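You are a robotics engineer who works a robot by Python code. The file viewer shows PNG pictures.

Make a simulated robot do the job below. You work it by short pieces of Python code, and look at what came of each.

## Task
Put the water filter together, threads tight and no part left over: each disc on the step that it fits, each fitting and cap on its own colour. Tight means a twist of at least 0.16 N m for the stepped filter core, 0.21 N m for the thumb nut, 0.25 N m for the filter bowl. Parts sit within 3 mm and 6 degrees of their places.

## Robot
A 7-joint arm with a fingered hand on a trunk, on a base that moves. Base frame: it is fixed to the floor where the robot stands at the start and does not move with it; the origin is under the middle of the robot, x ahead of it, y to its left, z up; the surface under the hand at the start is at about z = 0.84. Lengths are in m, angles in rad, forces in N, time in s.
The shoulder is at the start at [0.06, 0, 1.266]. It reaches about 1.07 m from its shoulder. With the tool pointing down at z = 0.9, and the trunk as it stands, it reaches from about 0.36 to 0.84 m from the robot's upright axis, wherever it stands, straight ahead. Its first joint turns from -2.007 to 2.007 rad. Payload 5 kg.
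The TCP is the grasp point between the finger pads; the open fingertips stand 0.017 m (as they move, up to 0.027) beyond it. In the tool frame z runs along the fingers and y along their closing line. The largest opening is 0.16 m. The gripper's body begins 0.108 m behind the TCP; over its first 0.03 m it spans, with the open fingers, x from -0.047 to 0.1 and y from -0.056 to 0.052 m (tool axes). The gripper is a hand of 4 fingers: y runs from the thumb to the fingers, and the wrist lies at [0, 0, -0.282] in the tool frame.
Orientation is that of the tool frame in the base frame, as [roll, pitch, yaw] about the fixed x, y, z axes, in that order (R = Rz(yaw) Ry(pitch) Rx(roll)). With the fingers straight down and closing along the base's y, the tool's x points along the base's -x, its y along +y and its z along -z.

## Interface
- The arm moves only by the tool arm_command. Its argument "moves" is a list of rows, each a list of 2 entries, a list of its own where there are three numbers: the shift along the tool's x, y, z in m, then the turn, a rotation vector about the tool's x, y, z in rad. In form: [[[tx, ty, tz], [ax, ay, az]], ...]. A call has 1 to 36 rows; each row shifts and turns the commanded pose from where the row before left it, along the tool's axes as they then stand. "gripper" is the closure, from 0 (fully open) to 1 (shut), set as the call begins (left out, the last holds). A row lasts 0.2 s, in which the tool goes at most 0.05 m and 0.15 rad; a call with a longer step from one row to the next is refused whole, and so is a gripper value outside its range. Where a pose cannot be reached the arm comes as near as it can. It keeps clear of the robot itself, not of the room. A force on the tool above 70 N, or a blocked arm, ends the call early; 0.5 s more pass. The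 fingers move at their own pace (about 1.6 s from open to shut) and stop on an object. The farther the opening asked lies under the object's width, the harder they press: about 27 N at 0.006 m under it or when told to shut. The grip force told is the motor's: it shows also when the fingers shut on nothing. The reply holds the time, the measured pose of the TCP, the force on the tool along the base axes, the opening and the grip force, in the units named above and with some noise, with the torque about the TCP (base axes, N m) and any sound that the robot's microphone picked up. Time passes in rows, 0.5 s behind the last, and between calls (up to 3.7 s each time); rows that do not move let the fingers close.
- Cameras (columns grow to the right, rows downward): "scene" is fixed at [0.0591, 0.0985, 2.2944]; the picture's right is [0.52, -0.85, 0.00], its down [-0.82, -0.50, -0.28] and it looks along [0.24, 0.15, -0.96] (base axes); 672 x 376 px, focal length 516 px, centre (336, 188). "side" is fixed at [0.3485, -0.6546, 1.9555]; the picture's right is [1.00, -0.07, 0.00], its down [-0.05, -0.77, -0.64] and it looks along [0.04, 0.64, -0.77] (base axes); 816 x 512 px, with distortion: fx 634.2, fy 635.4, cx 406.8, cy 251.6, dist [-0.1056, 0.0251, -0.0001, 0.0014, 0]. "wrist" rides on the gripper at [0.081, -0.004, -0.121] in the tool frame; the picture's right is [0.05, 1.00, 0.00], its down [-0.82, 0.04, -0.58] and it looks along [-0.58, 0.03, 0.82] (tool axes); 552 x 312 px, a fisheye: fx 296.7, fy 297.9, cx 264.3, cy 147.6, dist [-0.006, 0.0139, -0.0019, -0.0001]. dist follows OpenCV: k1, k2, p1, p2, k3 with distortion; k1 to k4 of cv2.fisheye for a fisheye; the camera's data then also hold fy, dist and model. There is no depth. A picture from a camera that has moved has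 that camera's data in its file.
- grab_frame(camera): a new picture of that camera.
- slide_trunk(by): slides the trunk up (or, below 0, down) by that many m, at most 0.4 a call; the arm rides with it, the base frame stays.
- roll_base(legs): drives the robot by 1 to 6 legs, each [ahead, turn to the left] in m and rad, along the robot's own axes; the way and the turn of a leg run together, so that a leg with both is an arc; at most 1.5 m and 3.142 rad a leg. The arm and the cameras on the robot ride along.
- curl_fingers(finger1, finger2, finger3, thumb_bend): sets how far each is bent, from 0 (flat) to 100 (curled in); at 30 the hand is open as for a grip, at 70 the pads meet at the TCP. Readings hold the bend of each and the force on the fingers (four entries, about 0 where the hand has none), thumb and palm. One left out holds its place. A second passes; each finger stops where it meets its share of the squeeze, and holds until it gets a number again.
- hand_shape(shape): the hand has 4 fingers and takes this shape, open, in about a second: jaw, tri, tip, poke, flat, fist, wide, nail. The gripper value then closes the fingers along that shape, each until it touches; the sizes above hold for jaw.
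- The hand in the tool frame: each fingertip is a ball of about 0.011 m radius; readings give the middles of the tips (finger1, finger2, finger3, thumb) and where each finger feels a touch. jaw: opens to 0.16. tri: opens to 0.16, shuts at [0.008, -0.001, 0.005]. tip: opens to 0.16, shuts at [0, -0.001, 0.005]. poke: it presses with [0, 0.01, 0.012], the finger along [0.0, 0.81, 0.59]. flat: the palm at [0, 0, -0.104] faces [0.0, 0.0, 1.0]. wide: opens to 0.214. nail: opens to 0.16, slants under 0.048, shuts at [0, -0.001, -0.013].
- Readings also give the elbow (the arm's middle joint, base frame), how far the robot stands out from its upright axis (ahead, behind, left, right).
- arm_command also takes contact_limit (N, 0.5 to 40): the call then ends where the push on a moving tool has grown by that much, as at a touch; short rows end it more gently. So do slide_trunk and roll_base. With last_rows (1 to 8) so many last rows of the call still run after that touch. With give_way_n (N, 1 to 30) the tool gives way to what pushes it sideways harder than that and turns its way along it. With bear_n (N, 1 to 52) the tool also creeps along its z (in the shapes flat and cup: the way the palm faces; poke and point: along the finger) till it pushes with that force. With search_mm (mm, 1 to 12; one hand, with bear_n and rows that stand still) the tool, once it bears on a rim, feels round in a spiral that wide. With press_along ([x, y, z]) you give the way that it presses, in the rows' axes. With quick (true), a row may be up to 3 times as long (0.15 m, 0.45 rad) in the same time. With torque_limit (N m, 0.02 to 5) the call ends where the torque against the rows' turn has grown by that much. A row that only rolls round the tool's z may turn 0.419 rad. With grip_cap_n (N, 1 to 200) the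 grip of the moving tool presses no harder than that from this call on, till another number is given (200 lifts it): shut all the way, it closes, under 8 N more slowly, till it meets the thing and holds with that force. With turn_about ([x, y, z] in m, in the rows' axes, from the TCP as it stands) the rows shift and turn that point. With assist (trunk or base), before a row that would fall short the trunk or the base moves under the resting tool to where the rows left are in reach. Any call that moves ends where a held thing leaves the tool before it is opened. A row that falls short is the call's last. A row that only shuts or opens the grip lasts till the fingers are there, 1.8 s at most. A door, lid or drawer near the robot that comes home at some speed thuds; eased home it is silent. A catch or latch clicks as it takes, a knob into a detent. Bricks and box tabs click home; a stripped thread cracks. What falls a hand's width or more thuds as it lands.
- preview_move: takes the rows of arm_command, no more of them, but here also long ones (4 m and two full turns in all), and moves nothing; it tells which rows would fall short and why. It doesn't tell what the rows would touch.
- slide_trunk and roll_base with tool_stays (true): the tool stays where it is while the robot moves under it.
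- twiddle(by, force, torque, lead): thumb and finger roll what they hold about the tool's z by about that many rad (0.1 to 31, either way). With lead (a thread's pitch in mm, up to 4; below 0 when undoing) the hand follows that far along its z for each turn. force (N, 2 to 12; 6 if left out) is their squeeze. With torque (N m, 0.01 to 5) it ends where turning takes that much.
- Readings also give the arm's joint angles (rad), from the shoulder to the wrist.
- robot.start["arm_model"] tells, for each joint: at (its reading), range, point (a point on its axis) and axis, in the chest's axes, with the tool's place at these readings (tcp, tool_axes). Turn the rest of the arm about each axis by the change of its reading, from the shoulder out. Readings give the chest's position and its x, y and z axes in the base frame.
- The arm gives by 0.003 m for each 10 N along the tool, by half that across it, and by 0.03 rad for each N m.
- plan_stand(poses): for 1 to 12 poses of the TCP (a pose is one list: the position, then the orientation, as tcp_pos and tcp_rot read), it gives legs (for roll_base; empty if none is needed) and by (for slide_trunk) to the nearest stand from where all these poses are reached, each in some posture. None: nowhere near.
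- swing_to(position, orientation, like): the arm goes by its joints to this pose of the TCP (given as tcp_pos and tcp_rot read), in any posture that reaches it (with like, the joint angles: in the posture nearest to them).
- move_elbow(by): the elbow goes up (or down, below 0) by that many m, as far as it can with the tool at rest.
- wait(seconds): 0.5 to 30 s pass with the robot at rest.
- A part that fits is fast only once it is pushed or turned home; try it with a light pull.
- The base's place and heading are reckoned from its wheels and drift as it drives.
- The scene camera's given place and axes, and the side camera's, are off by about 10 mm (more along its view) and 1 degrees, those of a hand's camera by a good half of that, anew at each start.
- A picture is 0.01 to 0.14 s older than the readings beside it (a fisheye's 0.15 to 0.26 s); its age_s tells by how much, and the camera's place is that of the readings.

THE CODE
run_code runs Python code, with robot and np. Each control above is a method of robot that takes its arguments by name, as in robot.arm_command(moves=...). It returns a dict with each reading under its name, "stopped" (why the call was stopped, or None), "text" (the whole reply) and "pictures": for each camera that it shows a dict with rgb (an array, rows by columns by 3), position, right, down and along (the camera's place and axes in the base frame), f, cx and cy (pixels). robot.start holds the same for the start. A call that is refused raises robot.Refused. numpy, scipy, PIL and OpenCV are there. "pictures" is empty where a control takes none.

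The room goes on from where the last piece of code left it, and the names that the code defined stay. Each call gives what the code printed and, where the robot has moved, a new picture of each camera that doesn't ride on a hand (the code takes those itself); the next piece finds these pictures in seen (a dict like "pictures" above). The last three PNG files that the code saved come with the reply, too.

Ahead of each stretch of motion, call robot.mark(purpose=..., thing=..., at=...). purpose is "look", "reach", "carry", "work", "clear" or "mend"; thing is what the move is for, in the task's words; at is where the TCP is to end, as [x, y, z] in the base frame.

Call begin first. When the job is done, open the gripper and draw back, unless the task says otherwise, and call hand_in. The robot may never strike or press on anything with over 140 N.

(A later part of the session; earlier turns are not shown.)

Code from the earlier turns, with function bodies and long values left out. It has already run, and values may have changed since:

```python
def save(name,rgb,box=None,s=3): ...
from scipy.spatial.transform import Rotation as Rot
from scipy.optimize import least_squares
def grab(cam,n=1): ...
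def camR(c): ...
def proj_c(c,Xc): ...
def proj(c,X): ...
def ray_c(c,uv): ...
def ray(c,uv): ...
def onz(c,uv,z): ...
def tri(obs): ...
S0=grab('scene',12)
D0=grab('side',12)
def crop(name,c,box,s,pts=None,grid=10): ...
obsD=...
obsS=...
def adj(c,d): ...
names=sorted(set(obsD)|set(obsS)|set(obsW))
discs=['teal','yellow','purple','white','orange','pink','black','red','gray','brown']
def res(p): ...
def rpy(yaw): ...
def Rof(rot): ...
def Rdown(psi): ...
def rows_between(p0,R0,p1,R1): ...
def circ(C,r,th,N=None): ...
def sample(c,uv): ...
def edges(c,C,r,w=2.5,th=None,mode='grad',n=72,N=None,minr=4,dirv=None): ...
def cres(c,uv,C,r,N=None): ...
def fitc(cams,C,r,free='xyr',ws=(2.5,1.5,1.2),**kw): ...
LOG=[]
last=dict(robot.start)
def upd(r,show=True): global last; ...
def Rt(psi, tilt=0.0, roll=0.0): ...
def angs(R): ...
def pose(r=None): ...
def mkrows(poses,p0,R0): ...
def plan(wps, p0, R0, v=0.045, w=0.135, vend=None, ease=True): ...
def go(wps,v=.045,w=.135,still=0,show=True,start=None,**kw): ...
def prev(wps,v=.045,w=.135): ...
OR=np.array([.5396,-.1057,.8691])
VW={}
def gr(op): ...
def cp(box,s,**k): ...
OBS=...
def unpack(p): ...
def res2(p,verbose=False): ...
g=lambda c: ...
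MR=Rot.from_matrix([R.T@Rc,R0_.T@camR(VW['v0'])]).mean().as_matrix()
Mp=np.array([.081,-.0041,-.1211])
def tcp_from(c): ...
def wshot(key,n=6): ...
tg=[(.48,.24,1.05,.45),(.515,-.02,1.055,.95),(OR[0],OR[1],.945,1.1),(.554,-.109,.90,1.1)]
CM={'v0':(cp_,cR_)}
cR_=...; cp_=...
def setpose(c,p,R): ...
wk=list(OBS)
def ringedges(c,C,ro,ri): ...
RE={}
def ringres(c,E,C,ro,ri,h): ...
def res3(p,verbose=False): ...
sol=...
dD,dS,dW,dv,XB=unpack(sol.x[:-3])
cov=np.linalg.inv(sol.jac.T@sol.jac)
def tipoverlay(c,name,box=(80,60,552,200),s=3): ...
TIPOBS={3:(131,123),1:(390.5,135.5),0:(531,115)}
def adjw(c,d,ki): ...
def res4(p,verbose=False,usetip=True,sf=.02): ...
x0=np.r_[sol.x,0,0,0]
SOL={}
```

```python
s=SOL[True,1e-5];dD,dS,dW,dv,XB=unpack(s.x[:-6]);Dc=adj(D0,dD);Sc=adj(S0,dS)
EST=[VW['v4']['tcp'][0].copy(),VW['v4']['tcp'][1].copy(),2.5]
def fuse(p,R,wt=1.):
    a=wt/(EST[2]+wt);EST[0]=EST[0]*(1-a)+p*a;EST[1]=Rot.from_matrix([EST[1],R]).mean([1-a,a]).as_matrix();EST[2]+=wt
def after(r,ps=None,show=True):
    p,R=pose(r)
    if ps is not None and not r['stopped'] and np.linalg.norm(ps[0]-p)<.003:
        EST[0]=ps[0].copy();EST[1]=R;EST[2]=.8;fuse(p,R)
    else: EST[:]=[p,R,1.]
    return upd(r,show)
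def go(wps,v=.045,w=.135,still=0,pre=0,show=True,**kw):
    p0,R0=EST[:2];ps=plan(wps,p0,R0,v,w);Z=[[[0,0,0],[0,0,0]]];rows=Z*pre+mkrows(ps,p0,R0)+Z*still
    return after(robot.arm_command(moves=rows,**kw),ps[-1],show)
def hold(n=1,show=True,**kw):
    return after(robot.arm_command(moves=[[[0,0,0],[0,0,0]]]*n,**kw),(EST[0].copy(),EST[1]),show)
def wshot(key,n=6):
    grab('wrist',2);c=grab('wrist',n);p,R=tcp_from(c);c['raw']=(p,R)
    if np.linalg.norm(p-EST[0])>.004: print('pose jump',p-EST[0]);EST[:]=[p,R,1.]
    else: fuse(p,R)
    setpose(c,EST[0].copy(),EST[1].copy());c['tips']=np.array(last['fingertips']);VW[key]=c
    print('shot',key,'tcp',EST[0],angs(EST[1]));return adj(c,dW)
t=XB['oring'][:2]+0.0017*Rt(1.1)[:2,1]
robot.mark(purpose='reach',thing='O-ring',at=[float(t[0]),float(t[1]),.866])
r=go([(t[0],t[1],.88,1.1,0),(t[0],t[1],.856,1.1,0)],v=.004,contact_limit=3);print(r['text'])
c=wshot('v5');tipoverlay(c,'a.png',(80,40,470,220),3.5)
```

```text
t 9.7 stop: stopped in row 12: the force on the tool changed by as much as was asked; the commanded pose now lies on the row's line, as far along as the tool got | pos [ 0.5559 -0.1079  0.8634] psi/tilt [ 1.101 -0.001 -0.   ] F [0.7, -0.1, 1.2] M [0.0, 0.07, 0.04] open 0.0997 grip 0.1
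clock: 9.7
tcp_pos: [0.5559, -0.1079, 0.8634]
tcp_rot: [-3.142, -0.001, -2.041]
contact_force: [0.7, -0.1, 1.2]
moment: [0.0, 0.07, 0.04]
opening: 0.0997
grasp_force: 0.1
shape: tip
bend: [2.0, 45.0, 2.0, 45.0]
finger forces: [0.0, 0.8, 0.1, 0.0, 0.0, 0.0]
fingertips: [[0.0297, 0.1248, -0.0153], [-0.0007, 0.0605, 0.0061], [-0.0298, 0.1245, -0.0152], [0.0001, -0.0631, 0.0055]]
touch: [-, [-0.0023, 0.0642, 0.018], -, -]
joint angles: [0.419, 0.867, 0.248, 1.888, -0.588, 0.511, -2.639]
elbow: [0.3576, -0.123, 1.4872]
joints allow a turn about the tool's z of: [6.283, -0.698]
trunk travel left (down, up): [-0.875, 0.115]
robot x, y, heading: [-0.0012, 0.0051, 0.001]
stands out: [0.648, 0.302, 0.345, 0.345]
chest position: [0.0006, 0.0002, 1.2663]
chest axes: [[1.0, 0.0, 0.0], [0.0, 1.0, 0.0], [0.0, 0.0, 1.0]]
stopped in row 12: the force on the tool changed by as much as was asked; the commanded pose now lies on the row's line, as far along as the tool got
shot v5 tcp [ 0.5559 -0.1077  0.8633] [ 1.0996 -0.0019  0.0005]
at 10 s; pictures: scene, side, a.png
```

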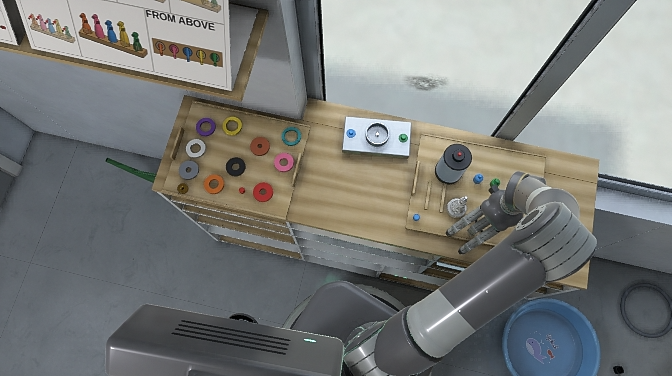

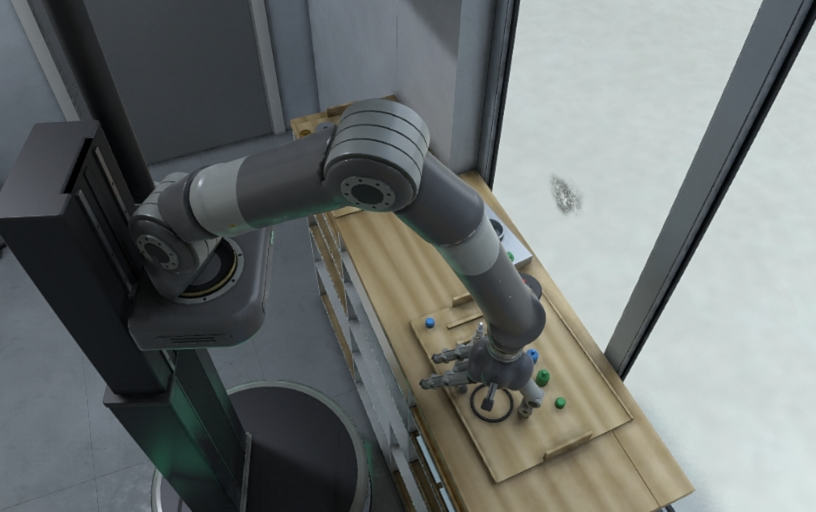

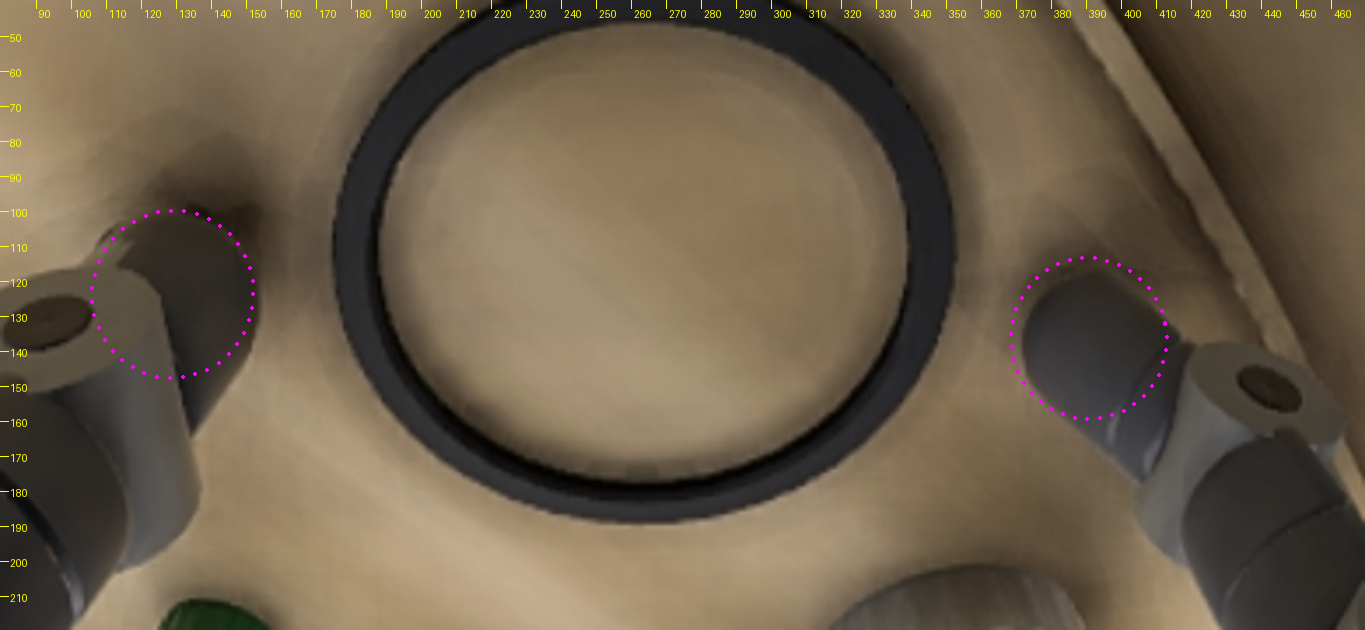

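```python
robot.mark(purpose='reach',thing='O-ring',at=[.556,-.108,.863])
r=hold(2,bear_n=4);print(r['finger forces'],r['fingertips'],r.get('touch'))
r=hold(4,gripper=1,grip_cap_n=8,bear_n=3);print(r['text'])
c=wshot('v6');tipoverlay(c,'a.png',(80,20,470,220),3.5)
```

```text
t 10.3 stop: None | pos [ 0.5556 -0.1081  0.863 ] psi/tilt [ 1.101 -0.001 -0.002] F [0.0, -0.6, 5.6] M [0.15, 0.33, 0.07] open 0.0993 grip 0.1
[0.0, 5.3, 0.0, 0.0, 0.0, 0.1] [[0.0297, 0.1248, -0.0153], [-0.0007, 0.0605, 0.0061], [-0.0298, 0.1245, -0.0152], [0.0001, -0.0631, 0.0055]] [None, [-0.0005, 0.0646, 0.0176], None, None]
t 11.6 stop: None | pos [ 0.5551 -0.1074  0.8637] psi/tilt [ 1.1   -0.002 -0.006] F [-1.8, 0.5, 3.8] M [0.11, 0.18, -0.01] open 0.0913 grip 0.1
clock: 11.6
tcp_pos: [0.5551, -0.1074, 0.8637]
tcp_rot: [3.136, -0.002, -2.042]
contact_force: [-1.8, 0.5, 3.8]
mean force: [-0.97, 0.48, 3.39]
moment: [0.11, 0.18, -0.01]
opening: 0.0913
grasp_force: 0.1
shape: tip
bend: [2.0, 48.0, 2.0, 47.0]
finger forces: [0.1, 3.1, 0.0, 0.0, 0.0, 0.0]
fingertips: [[0.0297, 0.1248, -0.0153], [-0.0005, 0.0542, 0.0058], [-0.0298, 0.1245, -0.0152], [0.0003, -0.0618, 0.0039]]
touch: [-, [-0.0014, 0.0557, 0.0175], -, -]
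joint angles: [0.421, 0.869, 0.25, 1.888, -0.588, 0.517, -2.644]
elbow: [0.356, -0.1204, 1.486]
joints allow a turn about the tool's z of: [6.283, -0.698]
trunk travel left (down, up): [-0.875, 0.115]
robot x, y, heading: [-0.0012, 0.0051, 0.001]
stands out: [0.647, 0.302, 0.345, 0.345]
chest position: [0.0003, 0.0003, 1.2663]
chest axes: [[1.0, 0.0, 0.0002], [0.0, 1.0, -0.0001], [-0.0002, 0.0001, 1.0]]
shot v6 tcp [ 0.5549 -0.1067  0.8637] [ 1.0996 -0.0015 -0.0052]
at 12 s; pictures: scene, side, a.png
```

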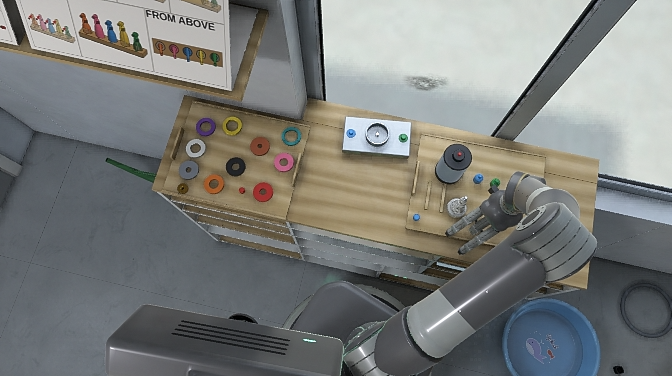

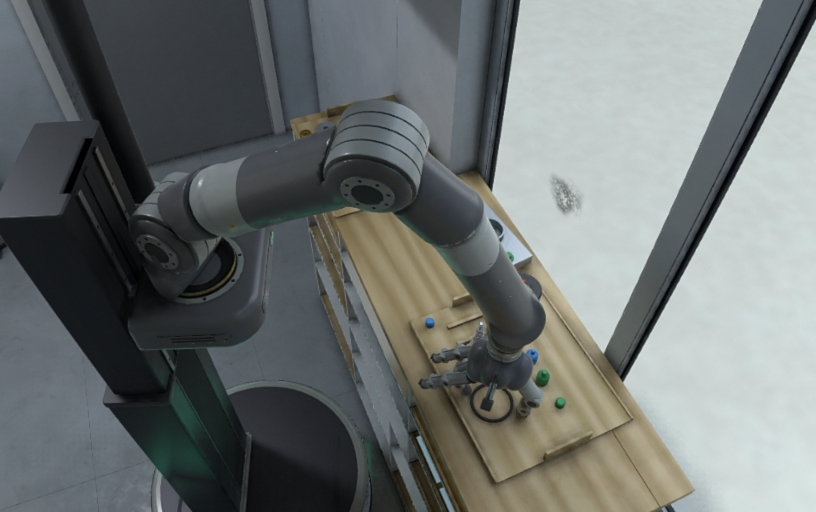

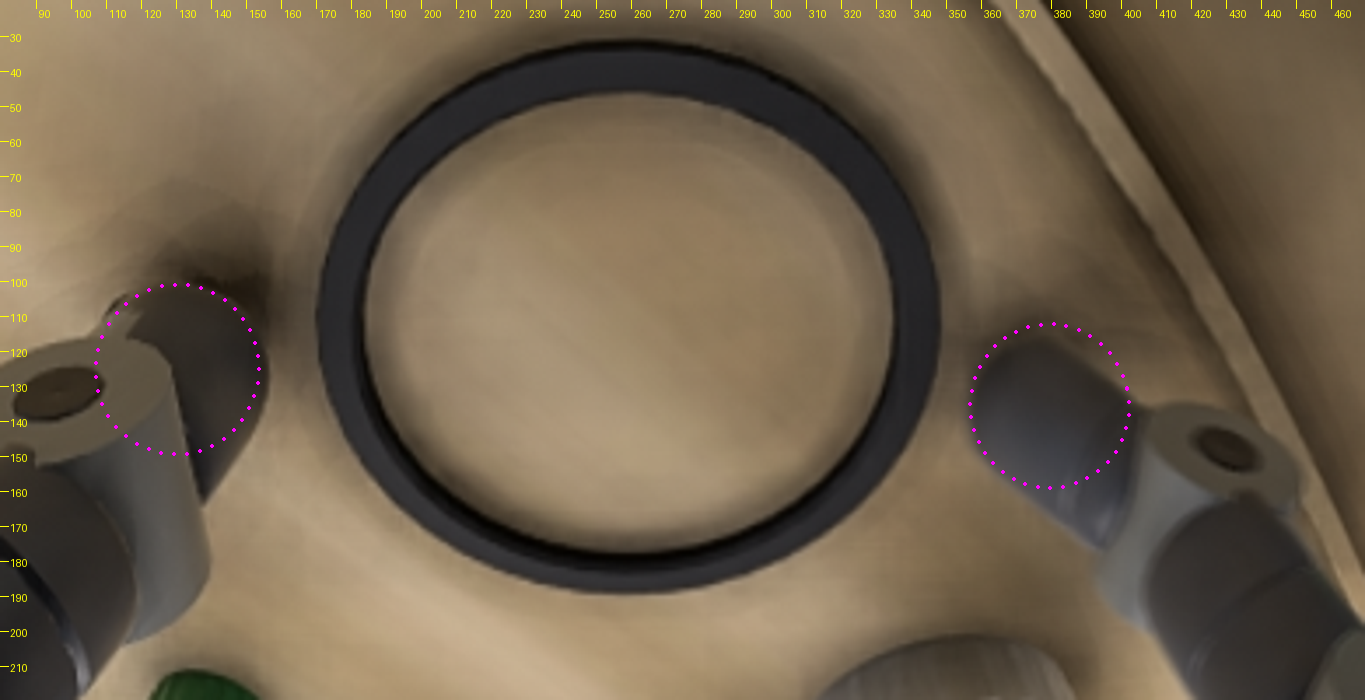

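```python
p=EST[0]
r=go([(p[0],p[1],p[2]-.0003,1.1,0,-.018)],still=3,gripper=1,grip_cap_n=10);print(r['text'])
c=wshot('v6');tipoverlay(c,'a.png',(80,20,470,220),3.5)
```

```text
t 15.1 stop: None | pos [ 0.5555 -0.1063  0.8658] psi/tilt [ 1.1    0.005 -0.013] F [-1.4, 1.2, 7.0] M [-0.07, -0.12, -0.01] open 0.0616 grip 9.8
clock: 15.1
tcp_pos: [0.5555, -0.1063, 0.8658]
tcp_rot: [3.129, 0.005, -2.042]
contact_force: [-1.4, 1.2, 7.0]
mean force: [-0.17, 0.7, 5.62]
moment: [-0.07, -0.12, -0.01]
opening: 0.0616
grasp_force: 9.8
shape: tip
bend: [21.0, 57.0, 21.0, 52.0]
finger forces: [0.1, 8.0, 0.0, 0.0, 5.6, 0.1]
fingertips: [[0.0299, 0.1024, -0.0004], [0.0001, 0.0354, 0.0059], [-0.0303, 0.102, -0.0001], [-0.0008, -0.0481, 0.0037]]
touch: [-, [-0.0027, 0.0346, 0.017], -, [0.0002, -0.0467, 0.0135]]
joint angles: [0.438, 0.871, 0.264, 1.881, -0.585, 0.532, -2.663]
elbow: [0.3533, -0.1274, 1.4855]
joints allow a turn about the tool's z of: [6.283, -0.698]
trunk travel left (down, up): [-0.875, 0.115]
robot x, y, heading: [-0.0012, 0.0051, 0.001]
stands out: [0.645, 0.302, 0.345, 0.345]
chest position: [0.0001, 0.0004, 1.2663]
chest axes: [[1.0, 0.0, 0.0004], [0.0, 1.0, -0.0002], [-0.0004, 0.0002, 1.0]]
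shot v6 tcp [ 0.5548 -0.1068  0.8648] [ 1.1006  0.0052 -0.0122]
at 15 s; pictures: scene, side, a.png
```

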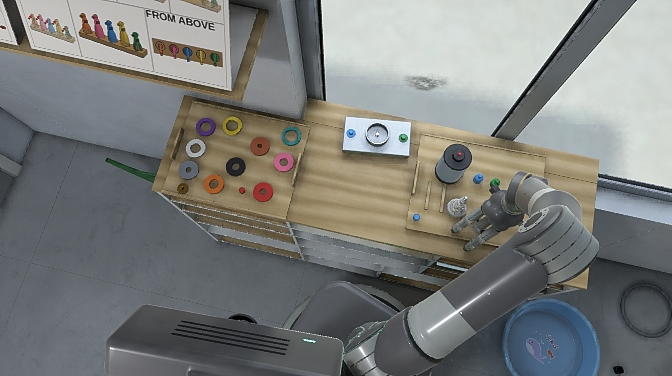

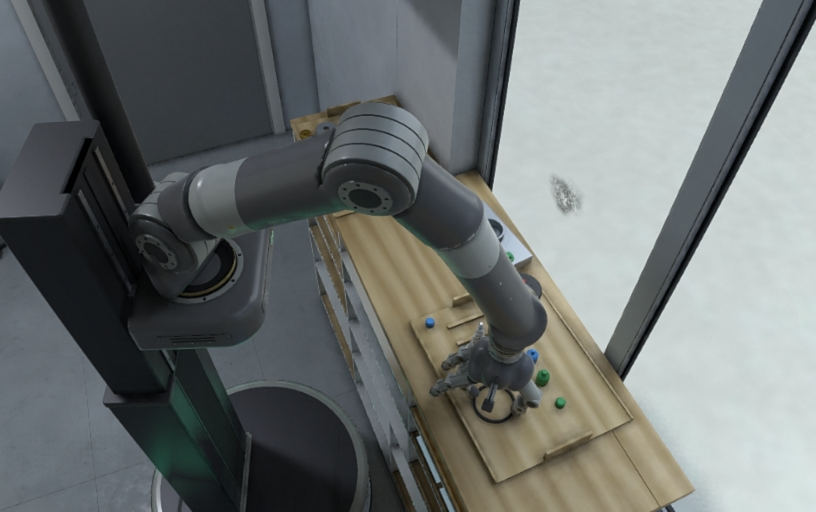

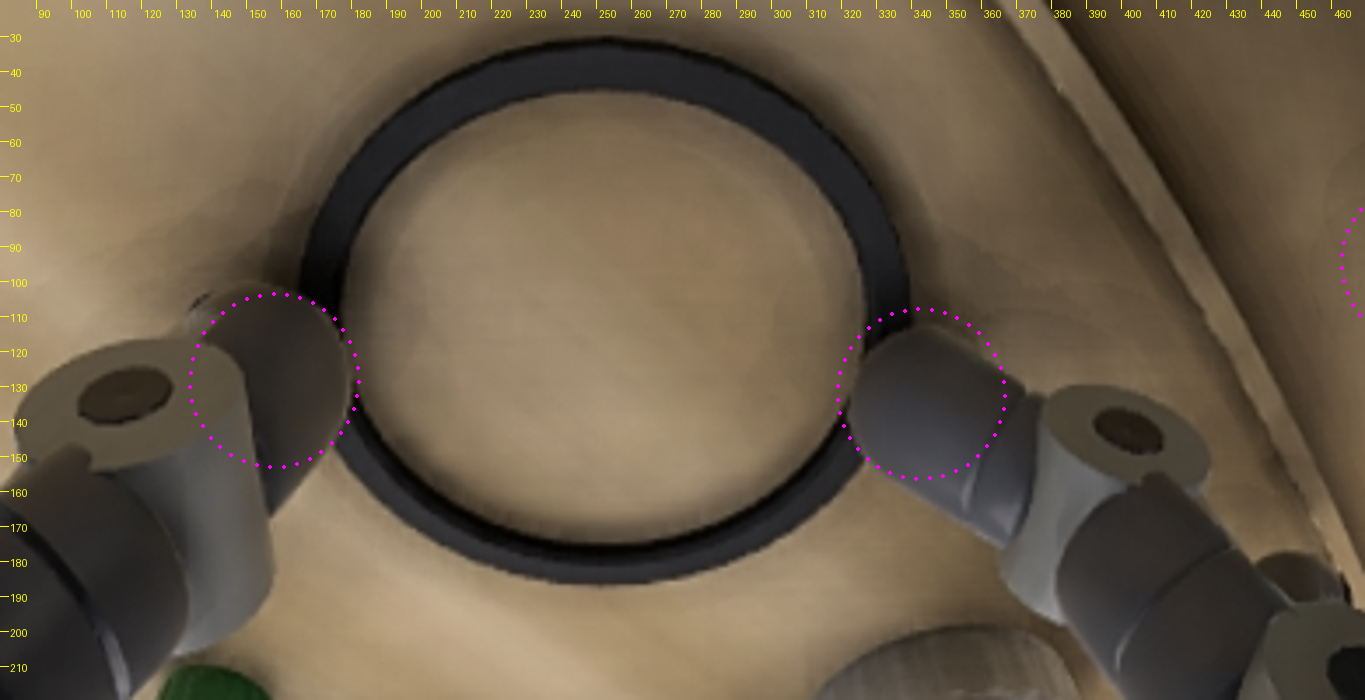

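```python
p=EST[0]
robot.mark(purpose='carry',thing='O-ring',at=[.606,.298,.888])
r=go([(p[0],p[1],p[2]+.015,1.1,0,-.015)],v=.004);print(r['text'])
c=wshot('v7');tipoverlay(c,'a.png',(80,0,470,220),3.5)
```

```text
t 16.4 stop: None | pos [ 0.555  -0.1078  0.879 ] psi/tilt [ 1.1   -0.003 -0.016] F [0.0, -0.4, 0.1] M [0.01, 0.02, -0.01] open 0.0561 grip 9.9
clock: 16.4
tcp_pos: [0.555, -0.1078, 0.879]
tcp_rot: [3.126, -0.003, -2.042]
contact_force: [0.0, -0.4, 0.1]
moment: [0.01, 0.02, -0.01]
opening: 0.0561
grasp_force: 9.9
shape: tip
bend: [27.0, 59.0, 27.0, 53.0]
finger forces: [0.0, 6.9, 0.1, 0.0, 6.8, 0.0]
fingertips: [[0.0289, 0.0944, 0.0041], [-0.0001, 0.0324, 0.006], [-0.0301, 0.0947, 0.0039], [0.0002, -0.046, 0.0033]]
touch: [-, [-0.0038, 0.0319, 0.017], -, [0.004, -0.0504, 0.0172]]
joint angles: [0.44, 0.846, 0.272, 1.885, -0.586, 0.564, -2.672]
elbow: [0.3464, -0.1233, 1.4973]
joints allow a turn about the tool's z of: [6.283, -0.524]
trunk travel left (down, up): [-0.875, 0.115]
robot x, y, heading: [-0.0012, 0.0051, 0.001]
stands out: [0.645, 0.302, 0.345, 0.345]
chest position: [0.0006, -0.0, 1.2663]
chest axes: [[1.0, 0.0, 0.0], [0.0, 1.0, 0.0001], [0.0, -0.0001, 1.0]]
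shot v7 tcp [ 0.555  -0.1071  0.8786] [ 1.0995 -0.0032 -0.0154]
at 16 s; pictures: scene, side, a.png
```

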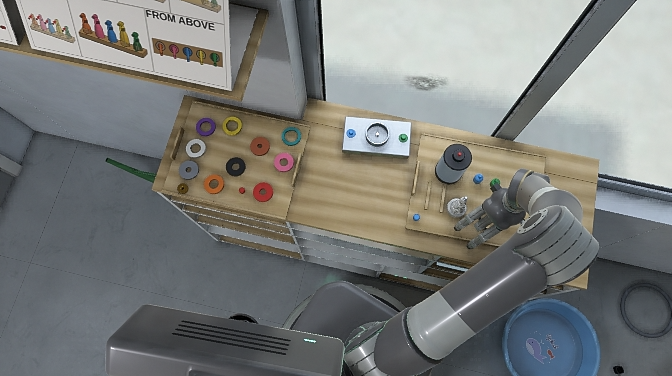

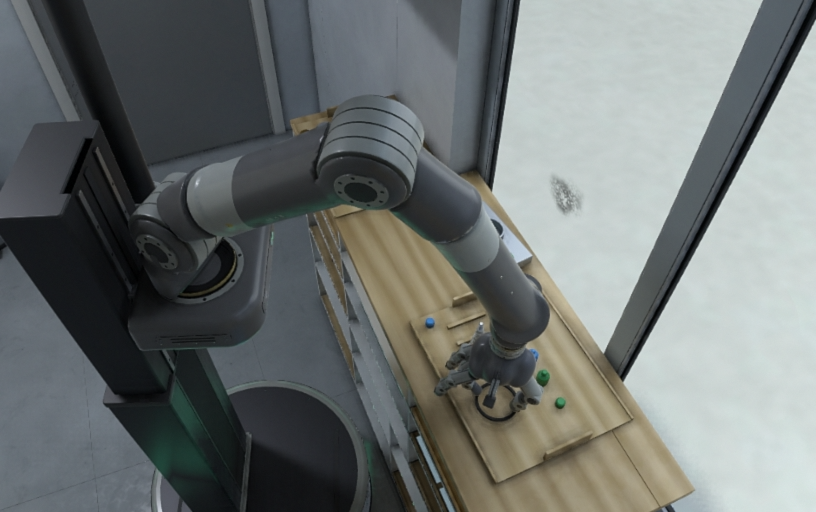

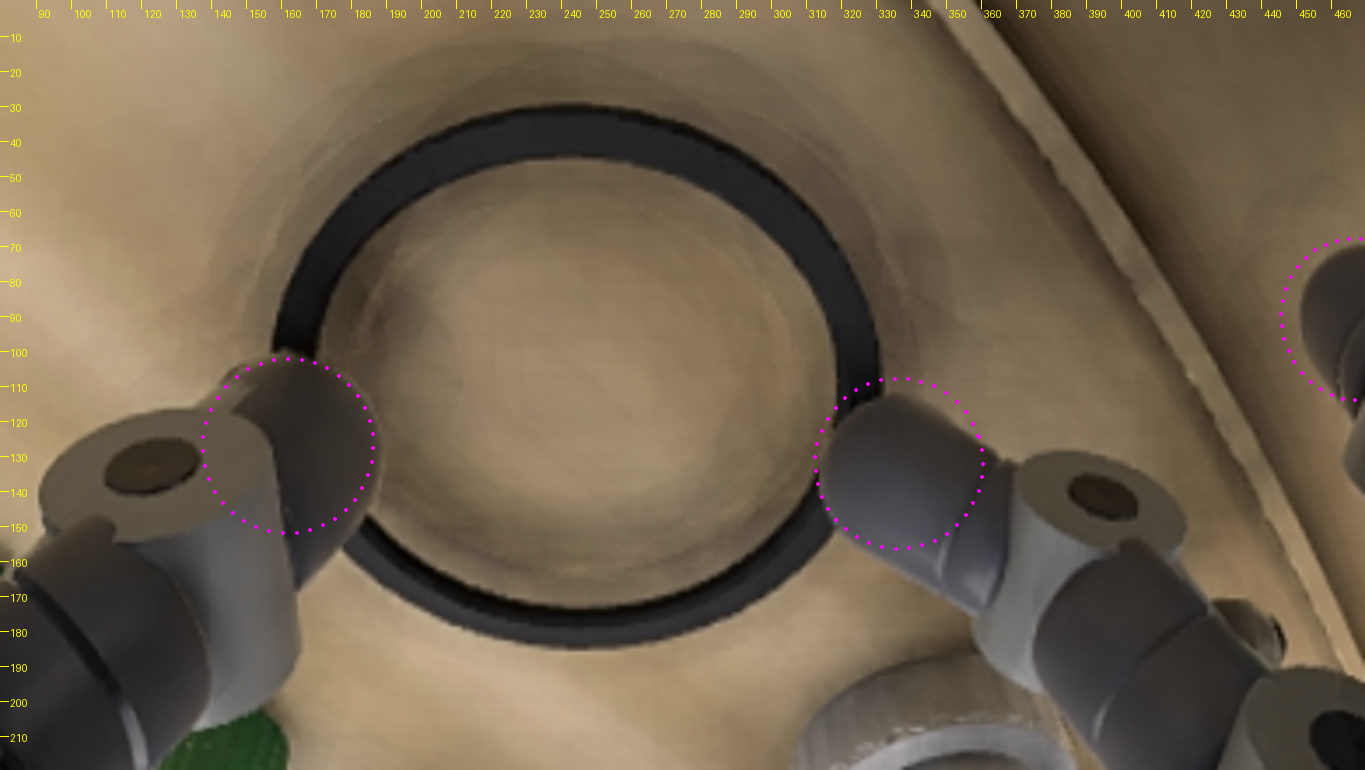

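```python
c=adj(VW['v5'],dW);o=fitc([c],XB['oring'],.0415,'xyr',ws=(8,4,2),mode='dir',dirv=[1,1,1])[0];RE['v5']=ringedges(c,o[:3],o[3],o[3]-.0065)
OBS['v5']={};old=unpack(s.x[:-6]);wk=list(OBS)
def res5(p):
    ro,ri,h=p[-3:];dD,dS,dW,dv,X=unpack(p[:-3]);r=[]
    for c,o,d in ((D0,obsD,dD),(S0,obsS,dS)):
        e=proj(adj(c,d),[X[n] for n in o])-np.array(list(o.values()));r+=list((e/.3).ravel())+list(d[:3]/[.008,.008,.02])+list(d[3:]/.012)
    r+=list(dW[:3]/[.004,.004,.012])+list(dW[3:]/.008)
    for k,d in zip(wk,dv):
        o=OBS[k];c=adj(VW[k],dW+d);r+=list(d[:3]/.0005)+list(d[3:]/.001)
        if o: r+=list(((proj(c,[X[n] for n in o])-np.array(list(o.values())))/.3).ravel())
        if k in RE: r+=list(ringres(c,RE[k],X['oring']+[0,0,h/2],ro,ri,h)/.3)
    c=adj(VW['v4'],dW);p_,R_=c['tcp'];e=proj(c,p_+c['tips'][list(TIPOBS)]@R_.T)-np.array(list(TIPOBS.values()));r+=list(e.ravel()/2.5)
    z=np.array([X[n][2] for n in discs]);r+=list((z-z.mean())/.0002)
    z=np.array([X[n][2] for n in('A','B','C','Dn')]);r+=list((z-z.mean())/.0002)
    r+=[(X['bsp'][2]-X['gsp'][2])/.0005,(X['bcap'][2]-X['gcap'][2])/.001,(X['bfit'][2]-X['gfit'][2])/.001,(X['oring'][2]-h/2-.8457)/.0006]
    return np.array(r)
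s5=least_squares(res5,np.r_[old[0],old[1],old[2],old[3].ravel(),np.zeros(6),np.array([XB[n] for n in names]).ravel(),.0415,.0357,.0035],loss='soft_l1',f_scale=2,x_scale=1e-3,max_nfev=30)
dD,dS,dW,dv,XB=unpack(s5.x[:-3]);Dc=adj(D0,dD);Sc=adj(S0,dS);print(s5.cost,s5.x[-3:],dW,MR@dW[:3])
for n in names:print(n,XB[n])
def heldring(c,C0,ro=.0415,ri=.0357,h=.0035,N0=(0,0)):
    C=np.array(C0,float);q=np.r_[C,N0]
    for w in (8,4,2):
        N=np.r_[q[3:],1];N/=np.linalg.norm(N);th=np.linspace(0,2*np.pi,90,endpoint=False)
        yt=c['tcp'][1][:,1];P=circ(np.zeros(3),1,th,N);th=th[abs(P@yt)<.8]
        Eo=edges(c,q[:3],ro,w,th,mode='dir',dirv=[1,1,1],N=N,minr=15);Ei=edges(c,q[:3],ri,w,th,mode='dir',dirv=[-1,-1,-1],N=N,minr=15)
        def f(q):
            N=np.r_[q[3:],1];N/=np.linalg.norm(N);C=q[:3];Cb=C-h*N
            return np.r_[np.minimum(cres(c,Eo,C,ro,N),cres(c,Eo,Cb,ro,N)),np.maximum(cres(c,Ei,C,ri,N),cres(c,Ei,Cb,ri,N))]
        ss=least_squares(f,q,loss='cauchy',f_scale=.3,x_scale=[1e-3]*3+[.02]*2);q=ss.x
    return q,np.median(abs(ss.fun))
c=adj(VW['v7'],dW);p,R=c['tcp'];q,e=heldring(c,p+R@[0,-.0095,.016]);print('held ring top centre',q,e,'tool',R.T@(q[:3]-p))
for k in('v0','v1','v2'): print(k,fitc([adj(VW[k],dW+dv[wk.index(k)])],XB['stud']+[0,0,.006],.034,'xyr',mode='bright')[:2])
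print(fitc([adj(VW[k],dW+dv[wk.index(k)]) for k in('v0','v1','v2')]+[Dc],XB['stud']+[0,0,.006],.034,'xyzr',mode='bright')[:2])
```

```text
90.83103685131664 [0.0418 0.0359 0.0033] [-0.0023  0.0006  0.0216 -0.002   0.0167 -0.0002] [-0.0131 -0.0016  0.0173]
A [0.5139 0.3641 0.8669]
B [0.6109 0.4117 0.8671]
C [0.697  0.2341 0.867 ]
Dn [0.6008 0.1871 0.8669]
bcap [0.4531 0.0764 0.86  ]
bfit [ 0.6474 -0.0207  0.8845]
black [0.3056 0.6069 0.8575]
brown [0.3971 0.5825 0.8574]
bsp [0.5716 0.3692 0.8813]
core [ 0.5378 -0.0083  0.9715]
gcap [ 0.6865 -0.1206  0.8605]
gfit [ 0.6605 -0.0686  0.8847]
gray [0.2243 0.7203 0.8575]
gsp [0.6397 0.2289 0.8812]
nut [0.1689 0.7008 0.8604]
orange [0.2279 0.6309 0.8575]
oring [ 0.5566 -0.1071  0.8477]
pink [0.3923 0.4934 0.8575]
purple [0.3629 0.7583 0.8575]
rcap [0.2554 0.5497 0.8601]
red [0.2842 0.4949 0.8575]
rpin [0.6266 0.0644 1.0007]
stud [0.6057 0.2988 0.8843]
teal [0.4734 0.5195 0.8575]
white [0.2907 0.7431 0.8575]
yellow [0.4078 0.6915 0.8575]
held ring top centre [ 0.5639 -0.1102  0.8625  0.0207  0.0019] 0.12283352596071029 tool [-0.0013 -0.0096  0.0159]
v0 (array([0.6064, 0.2989, 0.8903, 0.0335]), 0.11321343386796094)
v1 (array([0.6063, 0.2994, 0.8903, 0.0337]), 0.18882240150980906)
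v2 (array([0.606 , 0.2997, 0.8903, 0.0335]), 0.10684090829791475)
(array([0.6058, 0.2991, 0.891 , 0.0335]), 0.20735672258019916)
at 16 s; pictures: none, as the robot has not moved
```

```python
def level_for(Ntool,psi):
    # tilt, roll that make a tool-frame normal vertical
    s=least_squares(lambda a:(Rt(psi,a[0],a[1])@Ntool)[:2],[0,0]);return s.x
N=np.r_[q[3:],1];N/=np.linalg.norm(N);Nt=R.T@N;Ct=R.T@(q[:3]-p)
NECK=np.array([.606,.2993,.8905]);psi=.6;tl,rl=level_for(Nt,psi);print(tl,rl)
T=NECK+[0,0,.0185]-Rt(psi,tl,rl)@Ct
robot.mark(purpose='carry',thing='O-ring',at=[float(T[0]),float(T[1]),.906])
r=go([(p[0],p[1]-.003,.95,1.1,0,-.012),(.555,-.06,1.03,1.0,0,-.008),(.565,.10,1.04,.8,tl,rl),(.595,.27,1.0,psi,tl,rl),(T[0],T[1],T[2]+.02,psi,tl,rl),(*T,psi,tl,rl)],v=.036,still=1)
print(r['fingertips'],r['finger forces'],r.get('touch'))
c=wshot('v8');save('a.png',c['rgb'],None,2.5)
```

```text
0.00788491983062841 0.0022088545555153426
t 20.5 stop: None | pos [0.5977 0.307  0.9249] psi/tilt [0.606 0.007 0.002] F [-0.5, -0.4, 0.3] M [-0.01, -0.04, 0.01] open 0.0561 grip 9.9
[[0.0289, 0.0944, 0.0041], [-0.0001, 0.0324, 0.006], [-0.0301, 0.0947, 0.0039], [0.0002, -0.046, 0.0033]] [0.0, 5.9, 0.1, 0.0, 6.1, 0.0] [None, [-0.005, 0.0314, 0.0171], None, [0.0037, -0.0514, 0.0173]]
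shot v8 tcp [0.5984 0.3068 0.9251] [0.6054 0.0072 0.0014]
at 21 s; pictures: scene, side, a.png
```

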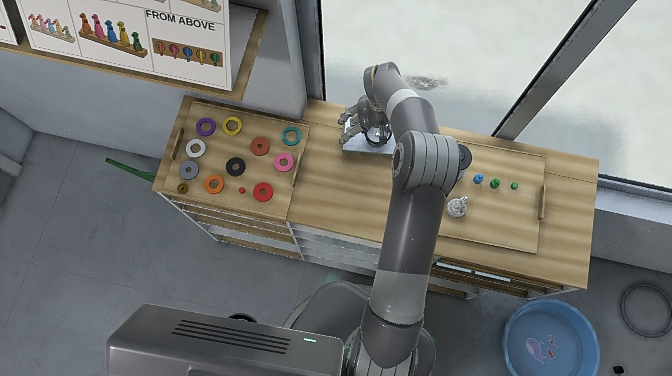

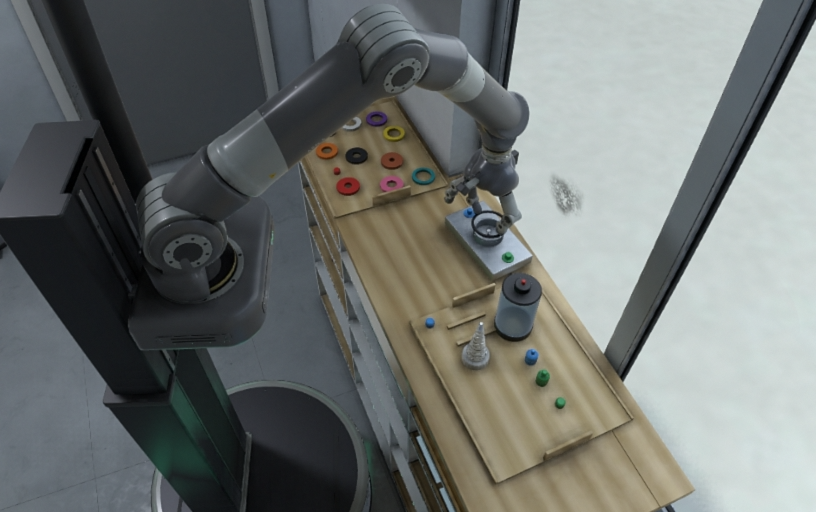

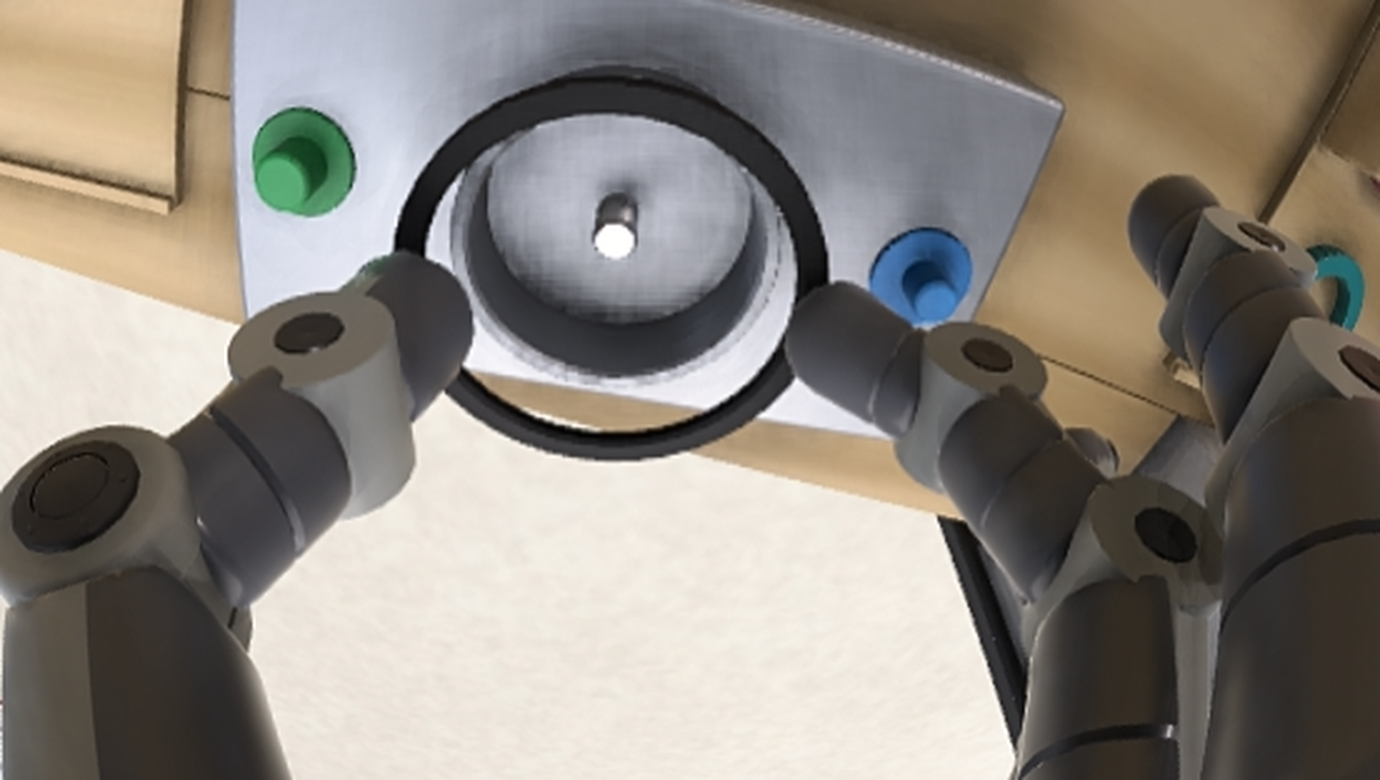

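```python
p,R=c['tcp'];q,e=heldring(c,p+R@Ct,.0416,.0358);print('ring',q,e,R.T@(q[:3]-p))
def azs(c,a,b,n=40): # angles about the vertical, measured from the direction away from the camera
    d=c['along'];a0=np.arctan2(d[1],d[0]);return a0+np.radians(np.linspace(a,b,n))
st=fitc([c],onz(c,(245.8,95.7),.8843),.004,'xyr',mode='dir',dirv=[-1,-1,-1]);print('stud',st[:2])
ni=fitc([c],NECK,.032,'xyr',th=azs(c,-95,95),mode='dir',dirv=[1,1,1]);print('neck inner top',ni[:2])
nb=fitc([c],NECK-[0,0,.0235],.032,'xyr',th=azs(c,-95,95),mode='dir',dirv=[-1,-1,-1]);print('neck inner bottom',nb[:2])
for n,uv in (('gsp',(121.3,64.3)),('bsp',(368,109.5))):
    o=fitc([c],onz(c,uv,.8675),.013,'xyr',ws=(4,2,1.5));print(n,'flange',o[:2])
th=np.linspace(0,6.28,60)
pts=np.r_[proj(c,circ(ni[0][:3],ni[0][3],th)),proj(c,circ(ni[0][:3],.035,th)),proj(c,circ(nb[0][:3],nb[0][3],th))]
crop('a.png',c,(150,15,340,190),7,pts);crop('b.png',c,(150,15,340,190),7)
```

```text
ring [0.6055 0.2997 0.9086 0.0199 0.0046] 0.10976321350490173 [-0.0016 -0.0099  0.0165]
stud (array([0.6051, 0.2998, 0.8843, 0.0041]), 0.10306911705283062)
neck inner top (array([0.6049, 0.2997, 0.8905, 0.0319]), 0.11586870375655942)
neck inner bottom (array([0.6054, 0.3001, 0.867 , 0.0313]), 0.11862558308796818)
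gsp flange (array([0.6399, 0.2293, 0.8675, 0.0143]), 0.16428339882616327)
bsp flange (array([0.5712, 0.3713, 0.8675, 0.0145]), 0.1710314901224905)
at 21 s; pictures: a.png, b.png
```

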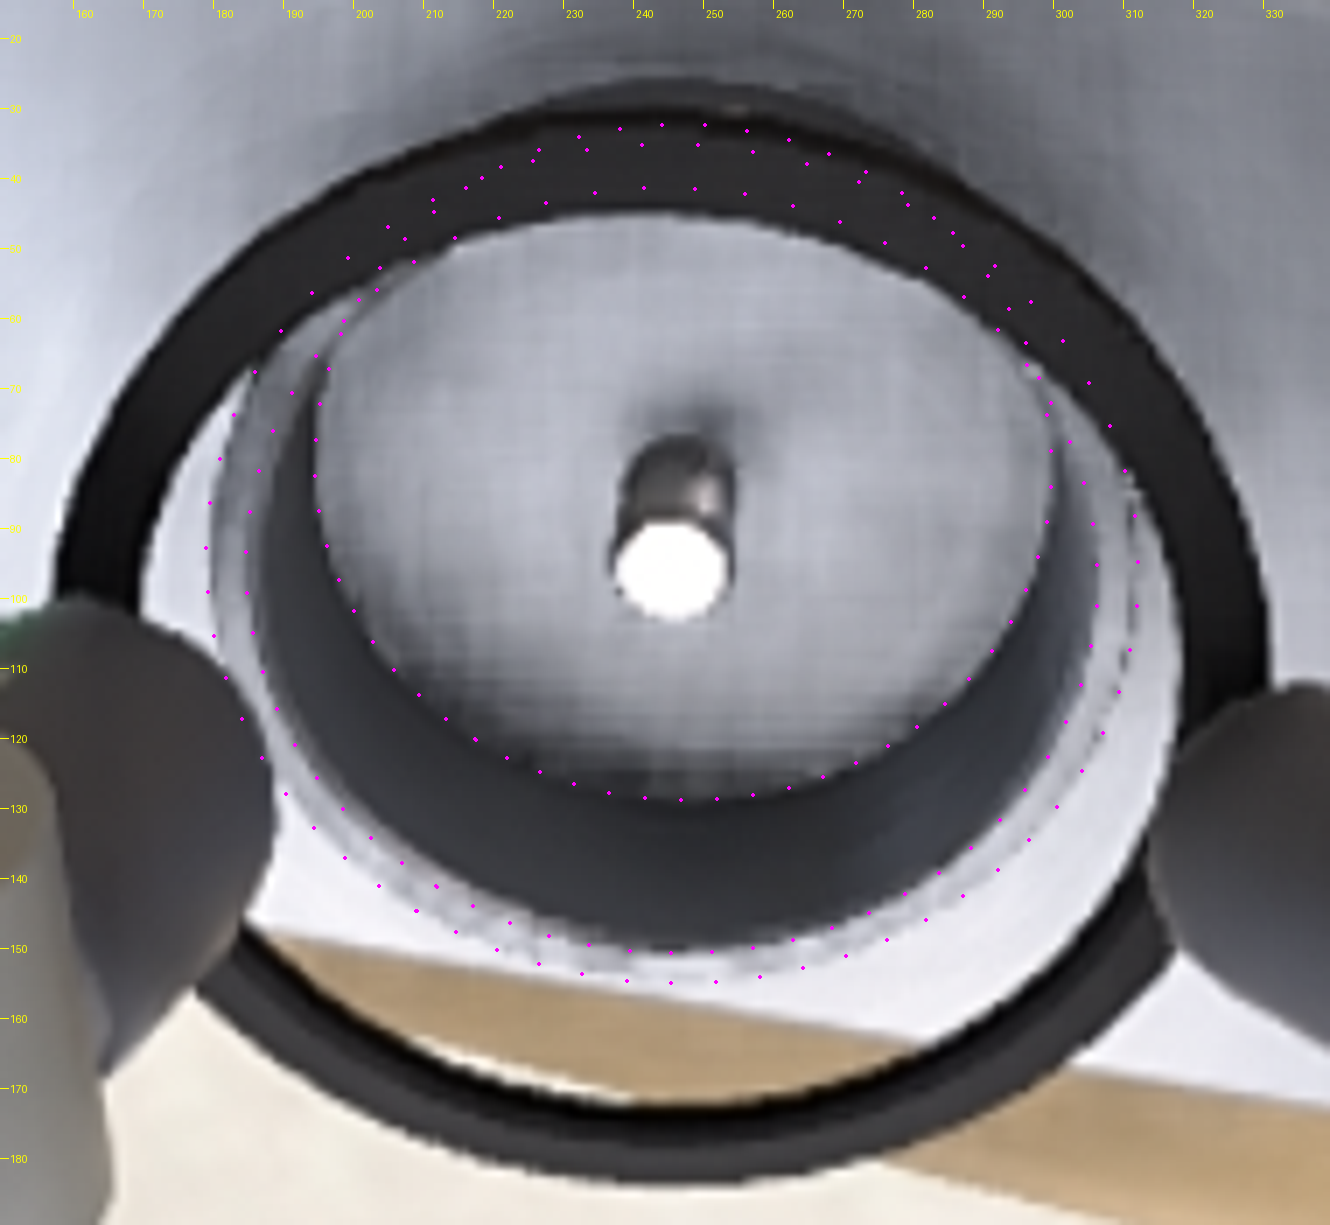

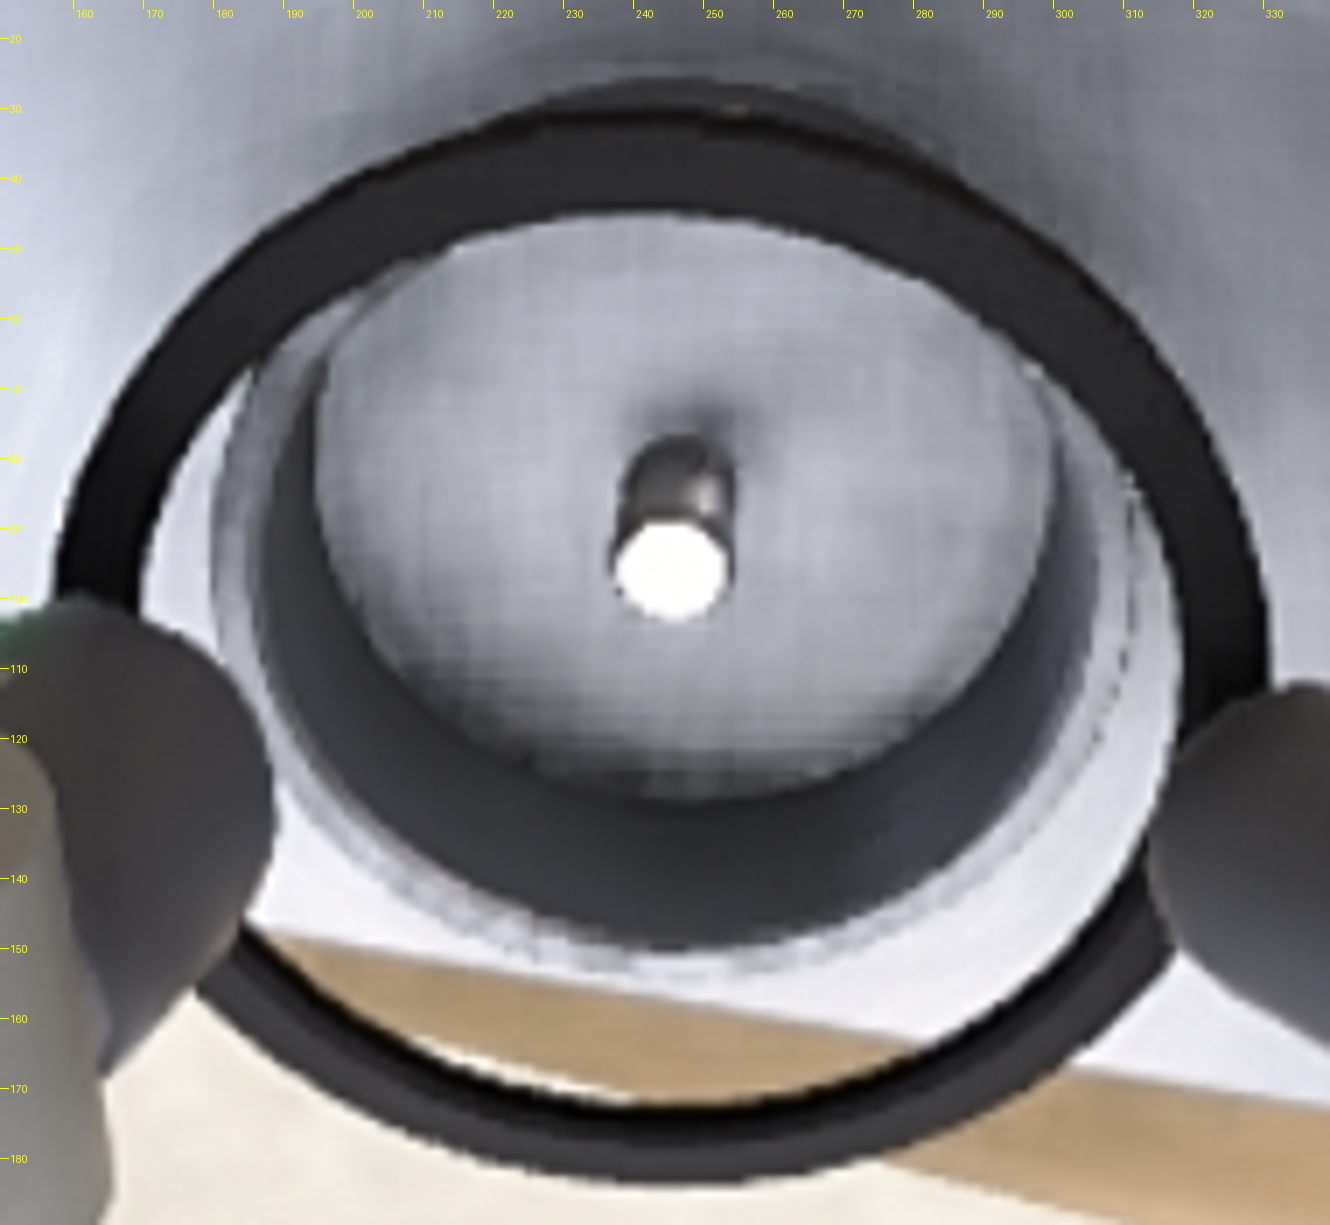

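```python
NECK=np.array([.6051,.2998,.8905])
a=angs(R);T=p+np.r_[NECK[:2]-q[:2],0]
r=go([(T[0],T[1],T[2]-.008,a[0],a[1],a[2]),(T[0],T[1],.9052,a[0],a[1],a[2])],v=.003,contact_limit=1.5)
print(r['fingertips'],r['finger forces'],r.get('touch'))
c=wshot('v9');crop('a.png',c,(130,15,360,200),6)
p,R=c['tcp'];q,e=heldring(c,p+R@Ct,.0416,.0358);print('ring',q,e,R.T@(q[:3]-p))
st=fitc([c],NECK-[0,0,.0062],.004,'xyr',mode='dir',dirv=[-1,-1,-1]);print('stud',st[:2])
```

```text
t 22.6 stop: None | pos [0.5978 0.3066 0.9052] psi/tilt [0.61  0.009 0.001] F [-0.6, 0.2, 0.7] M [-0.03, 0.0, 0.0] open 0.0561 grip 10.3
[[0.0289, 0.0944, 0.0041], [-0.0001, 0.0324, 0.006], [-0.0301, 0.0947, 0.0039], [0.0002, -0.046, 0.0033]] [0.1, 6.1, 0.0, 0.1, 6.6, 0.0] [None, [-0.0055, 0.0304, 0.0174], None, [0.0025, -0.0493, 0.0178]]
shot v9 tcp [0.5981 0.3066 0.9049] [0.6085 0.0092 0.0003]
ring [ 0.6052  0.2995  0.8888  0.0027 -0.0025] 0.22516199396150705 [-0.0016 -0.0098  0.0162]
stud (array([0.6058, 0.2999, 0.8843, 0.0041]), 0.1992857151171571)
at 23 s; pictures: scene, side, a.png
```

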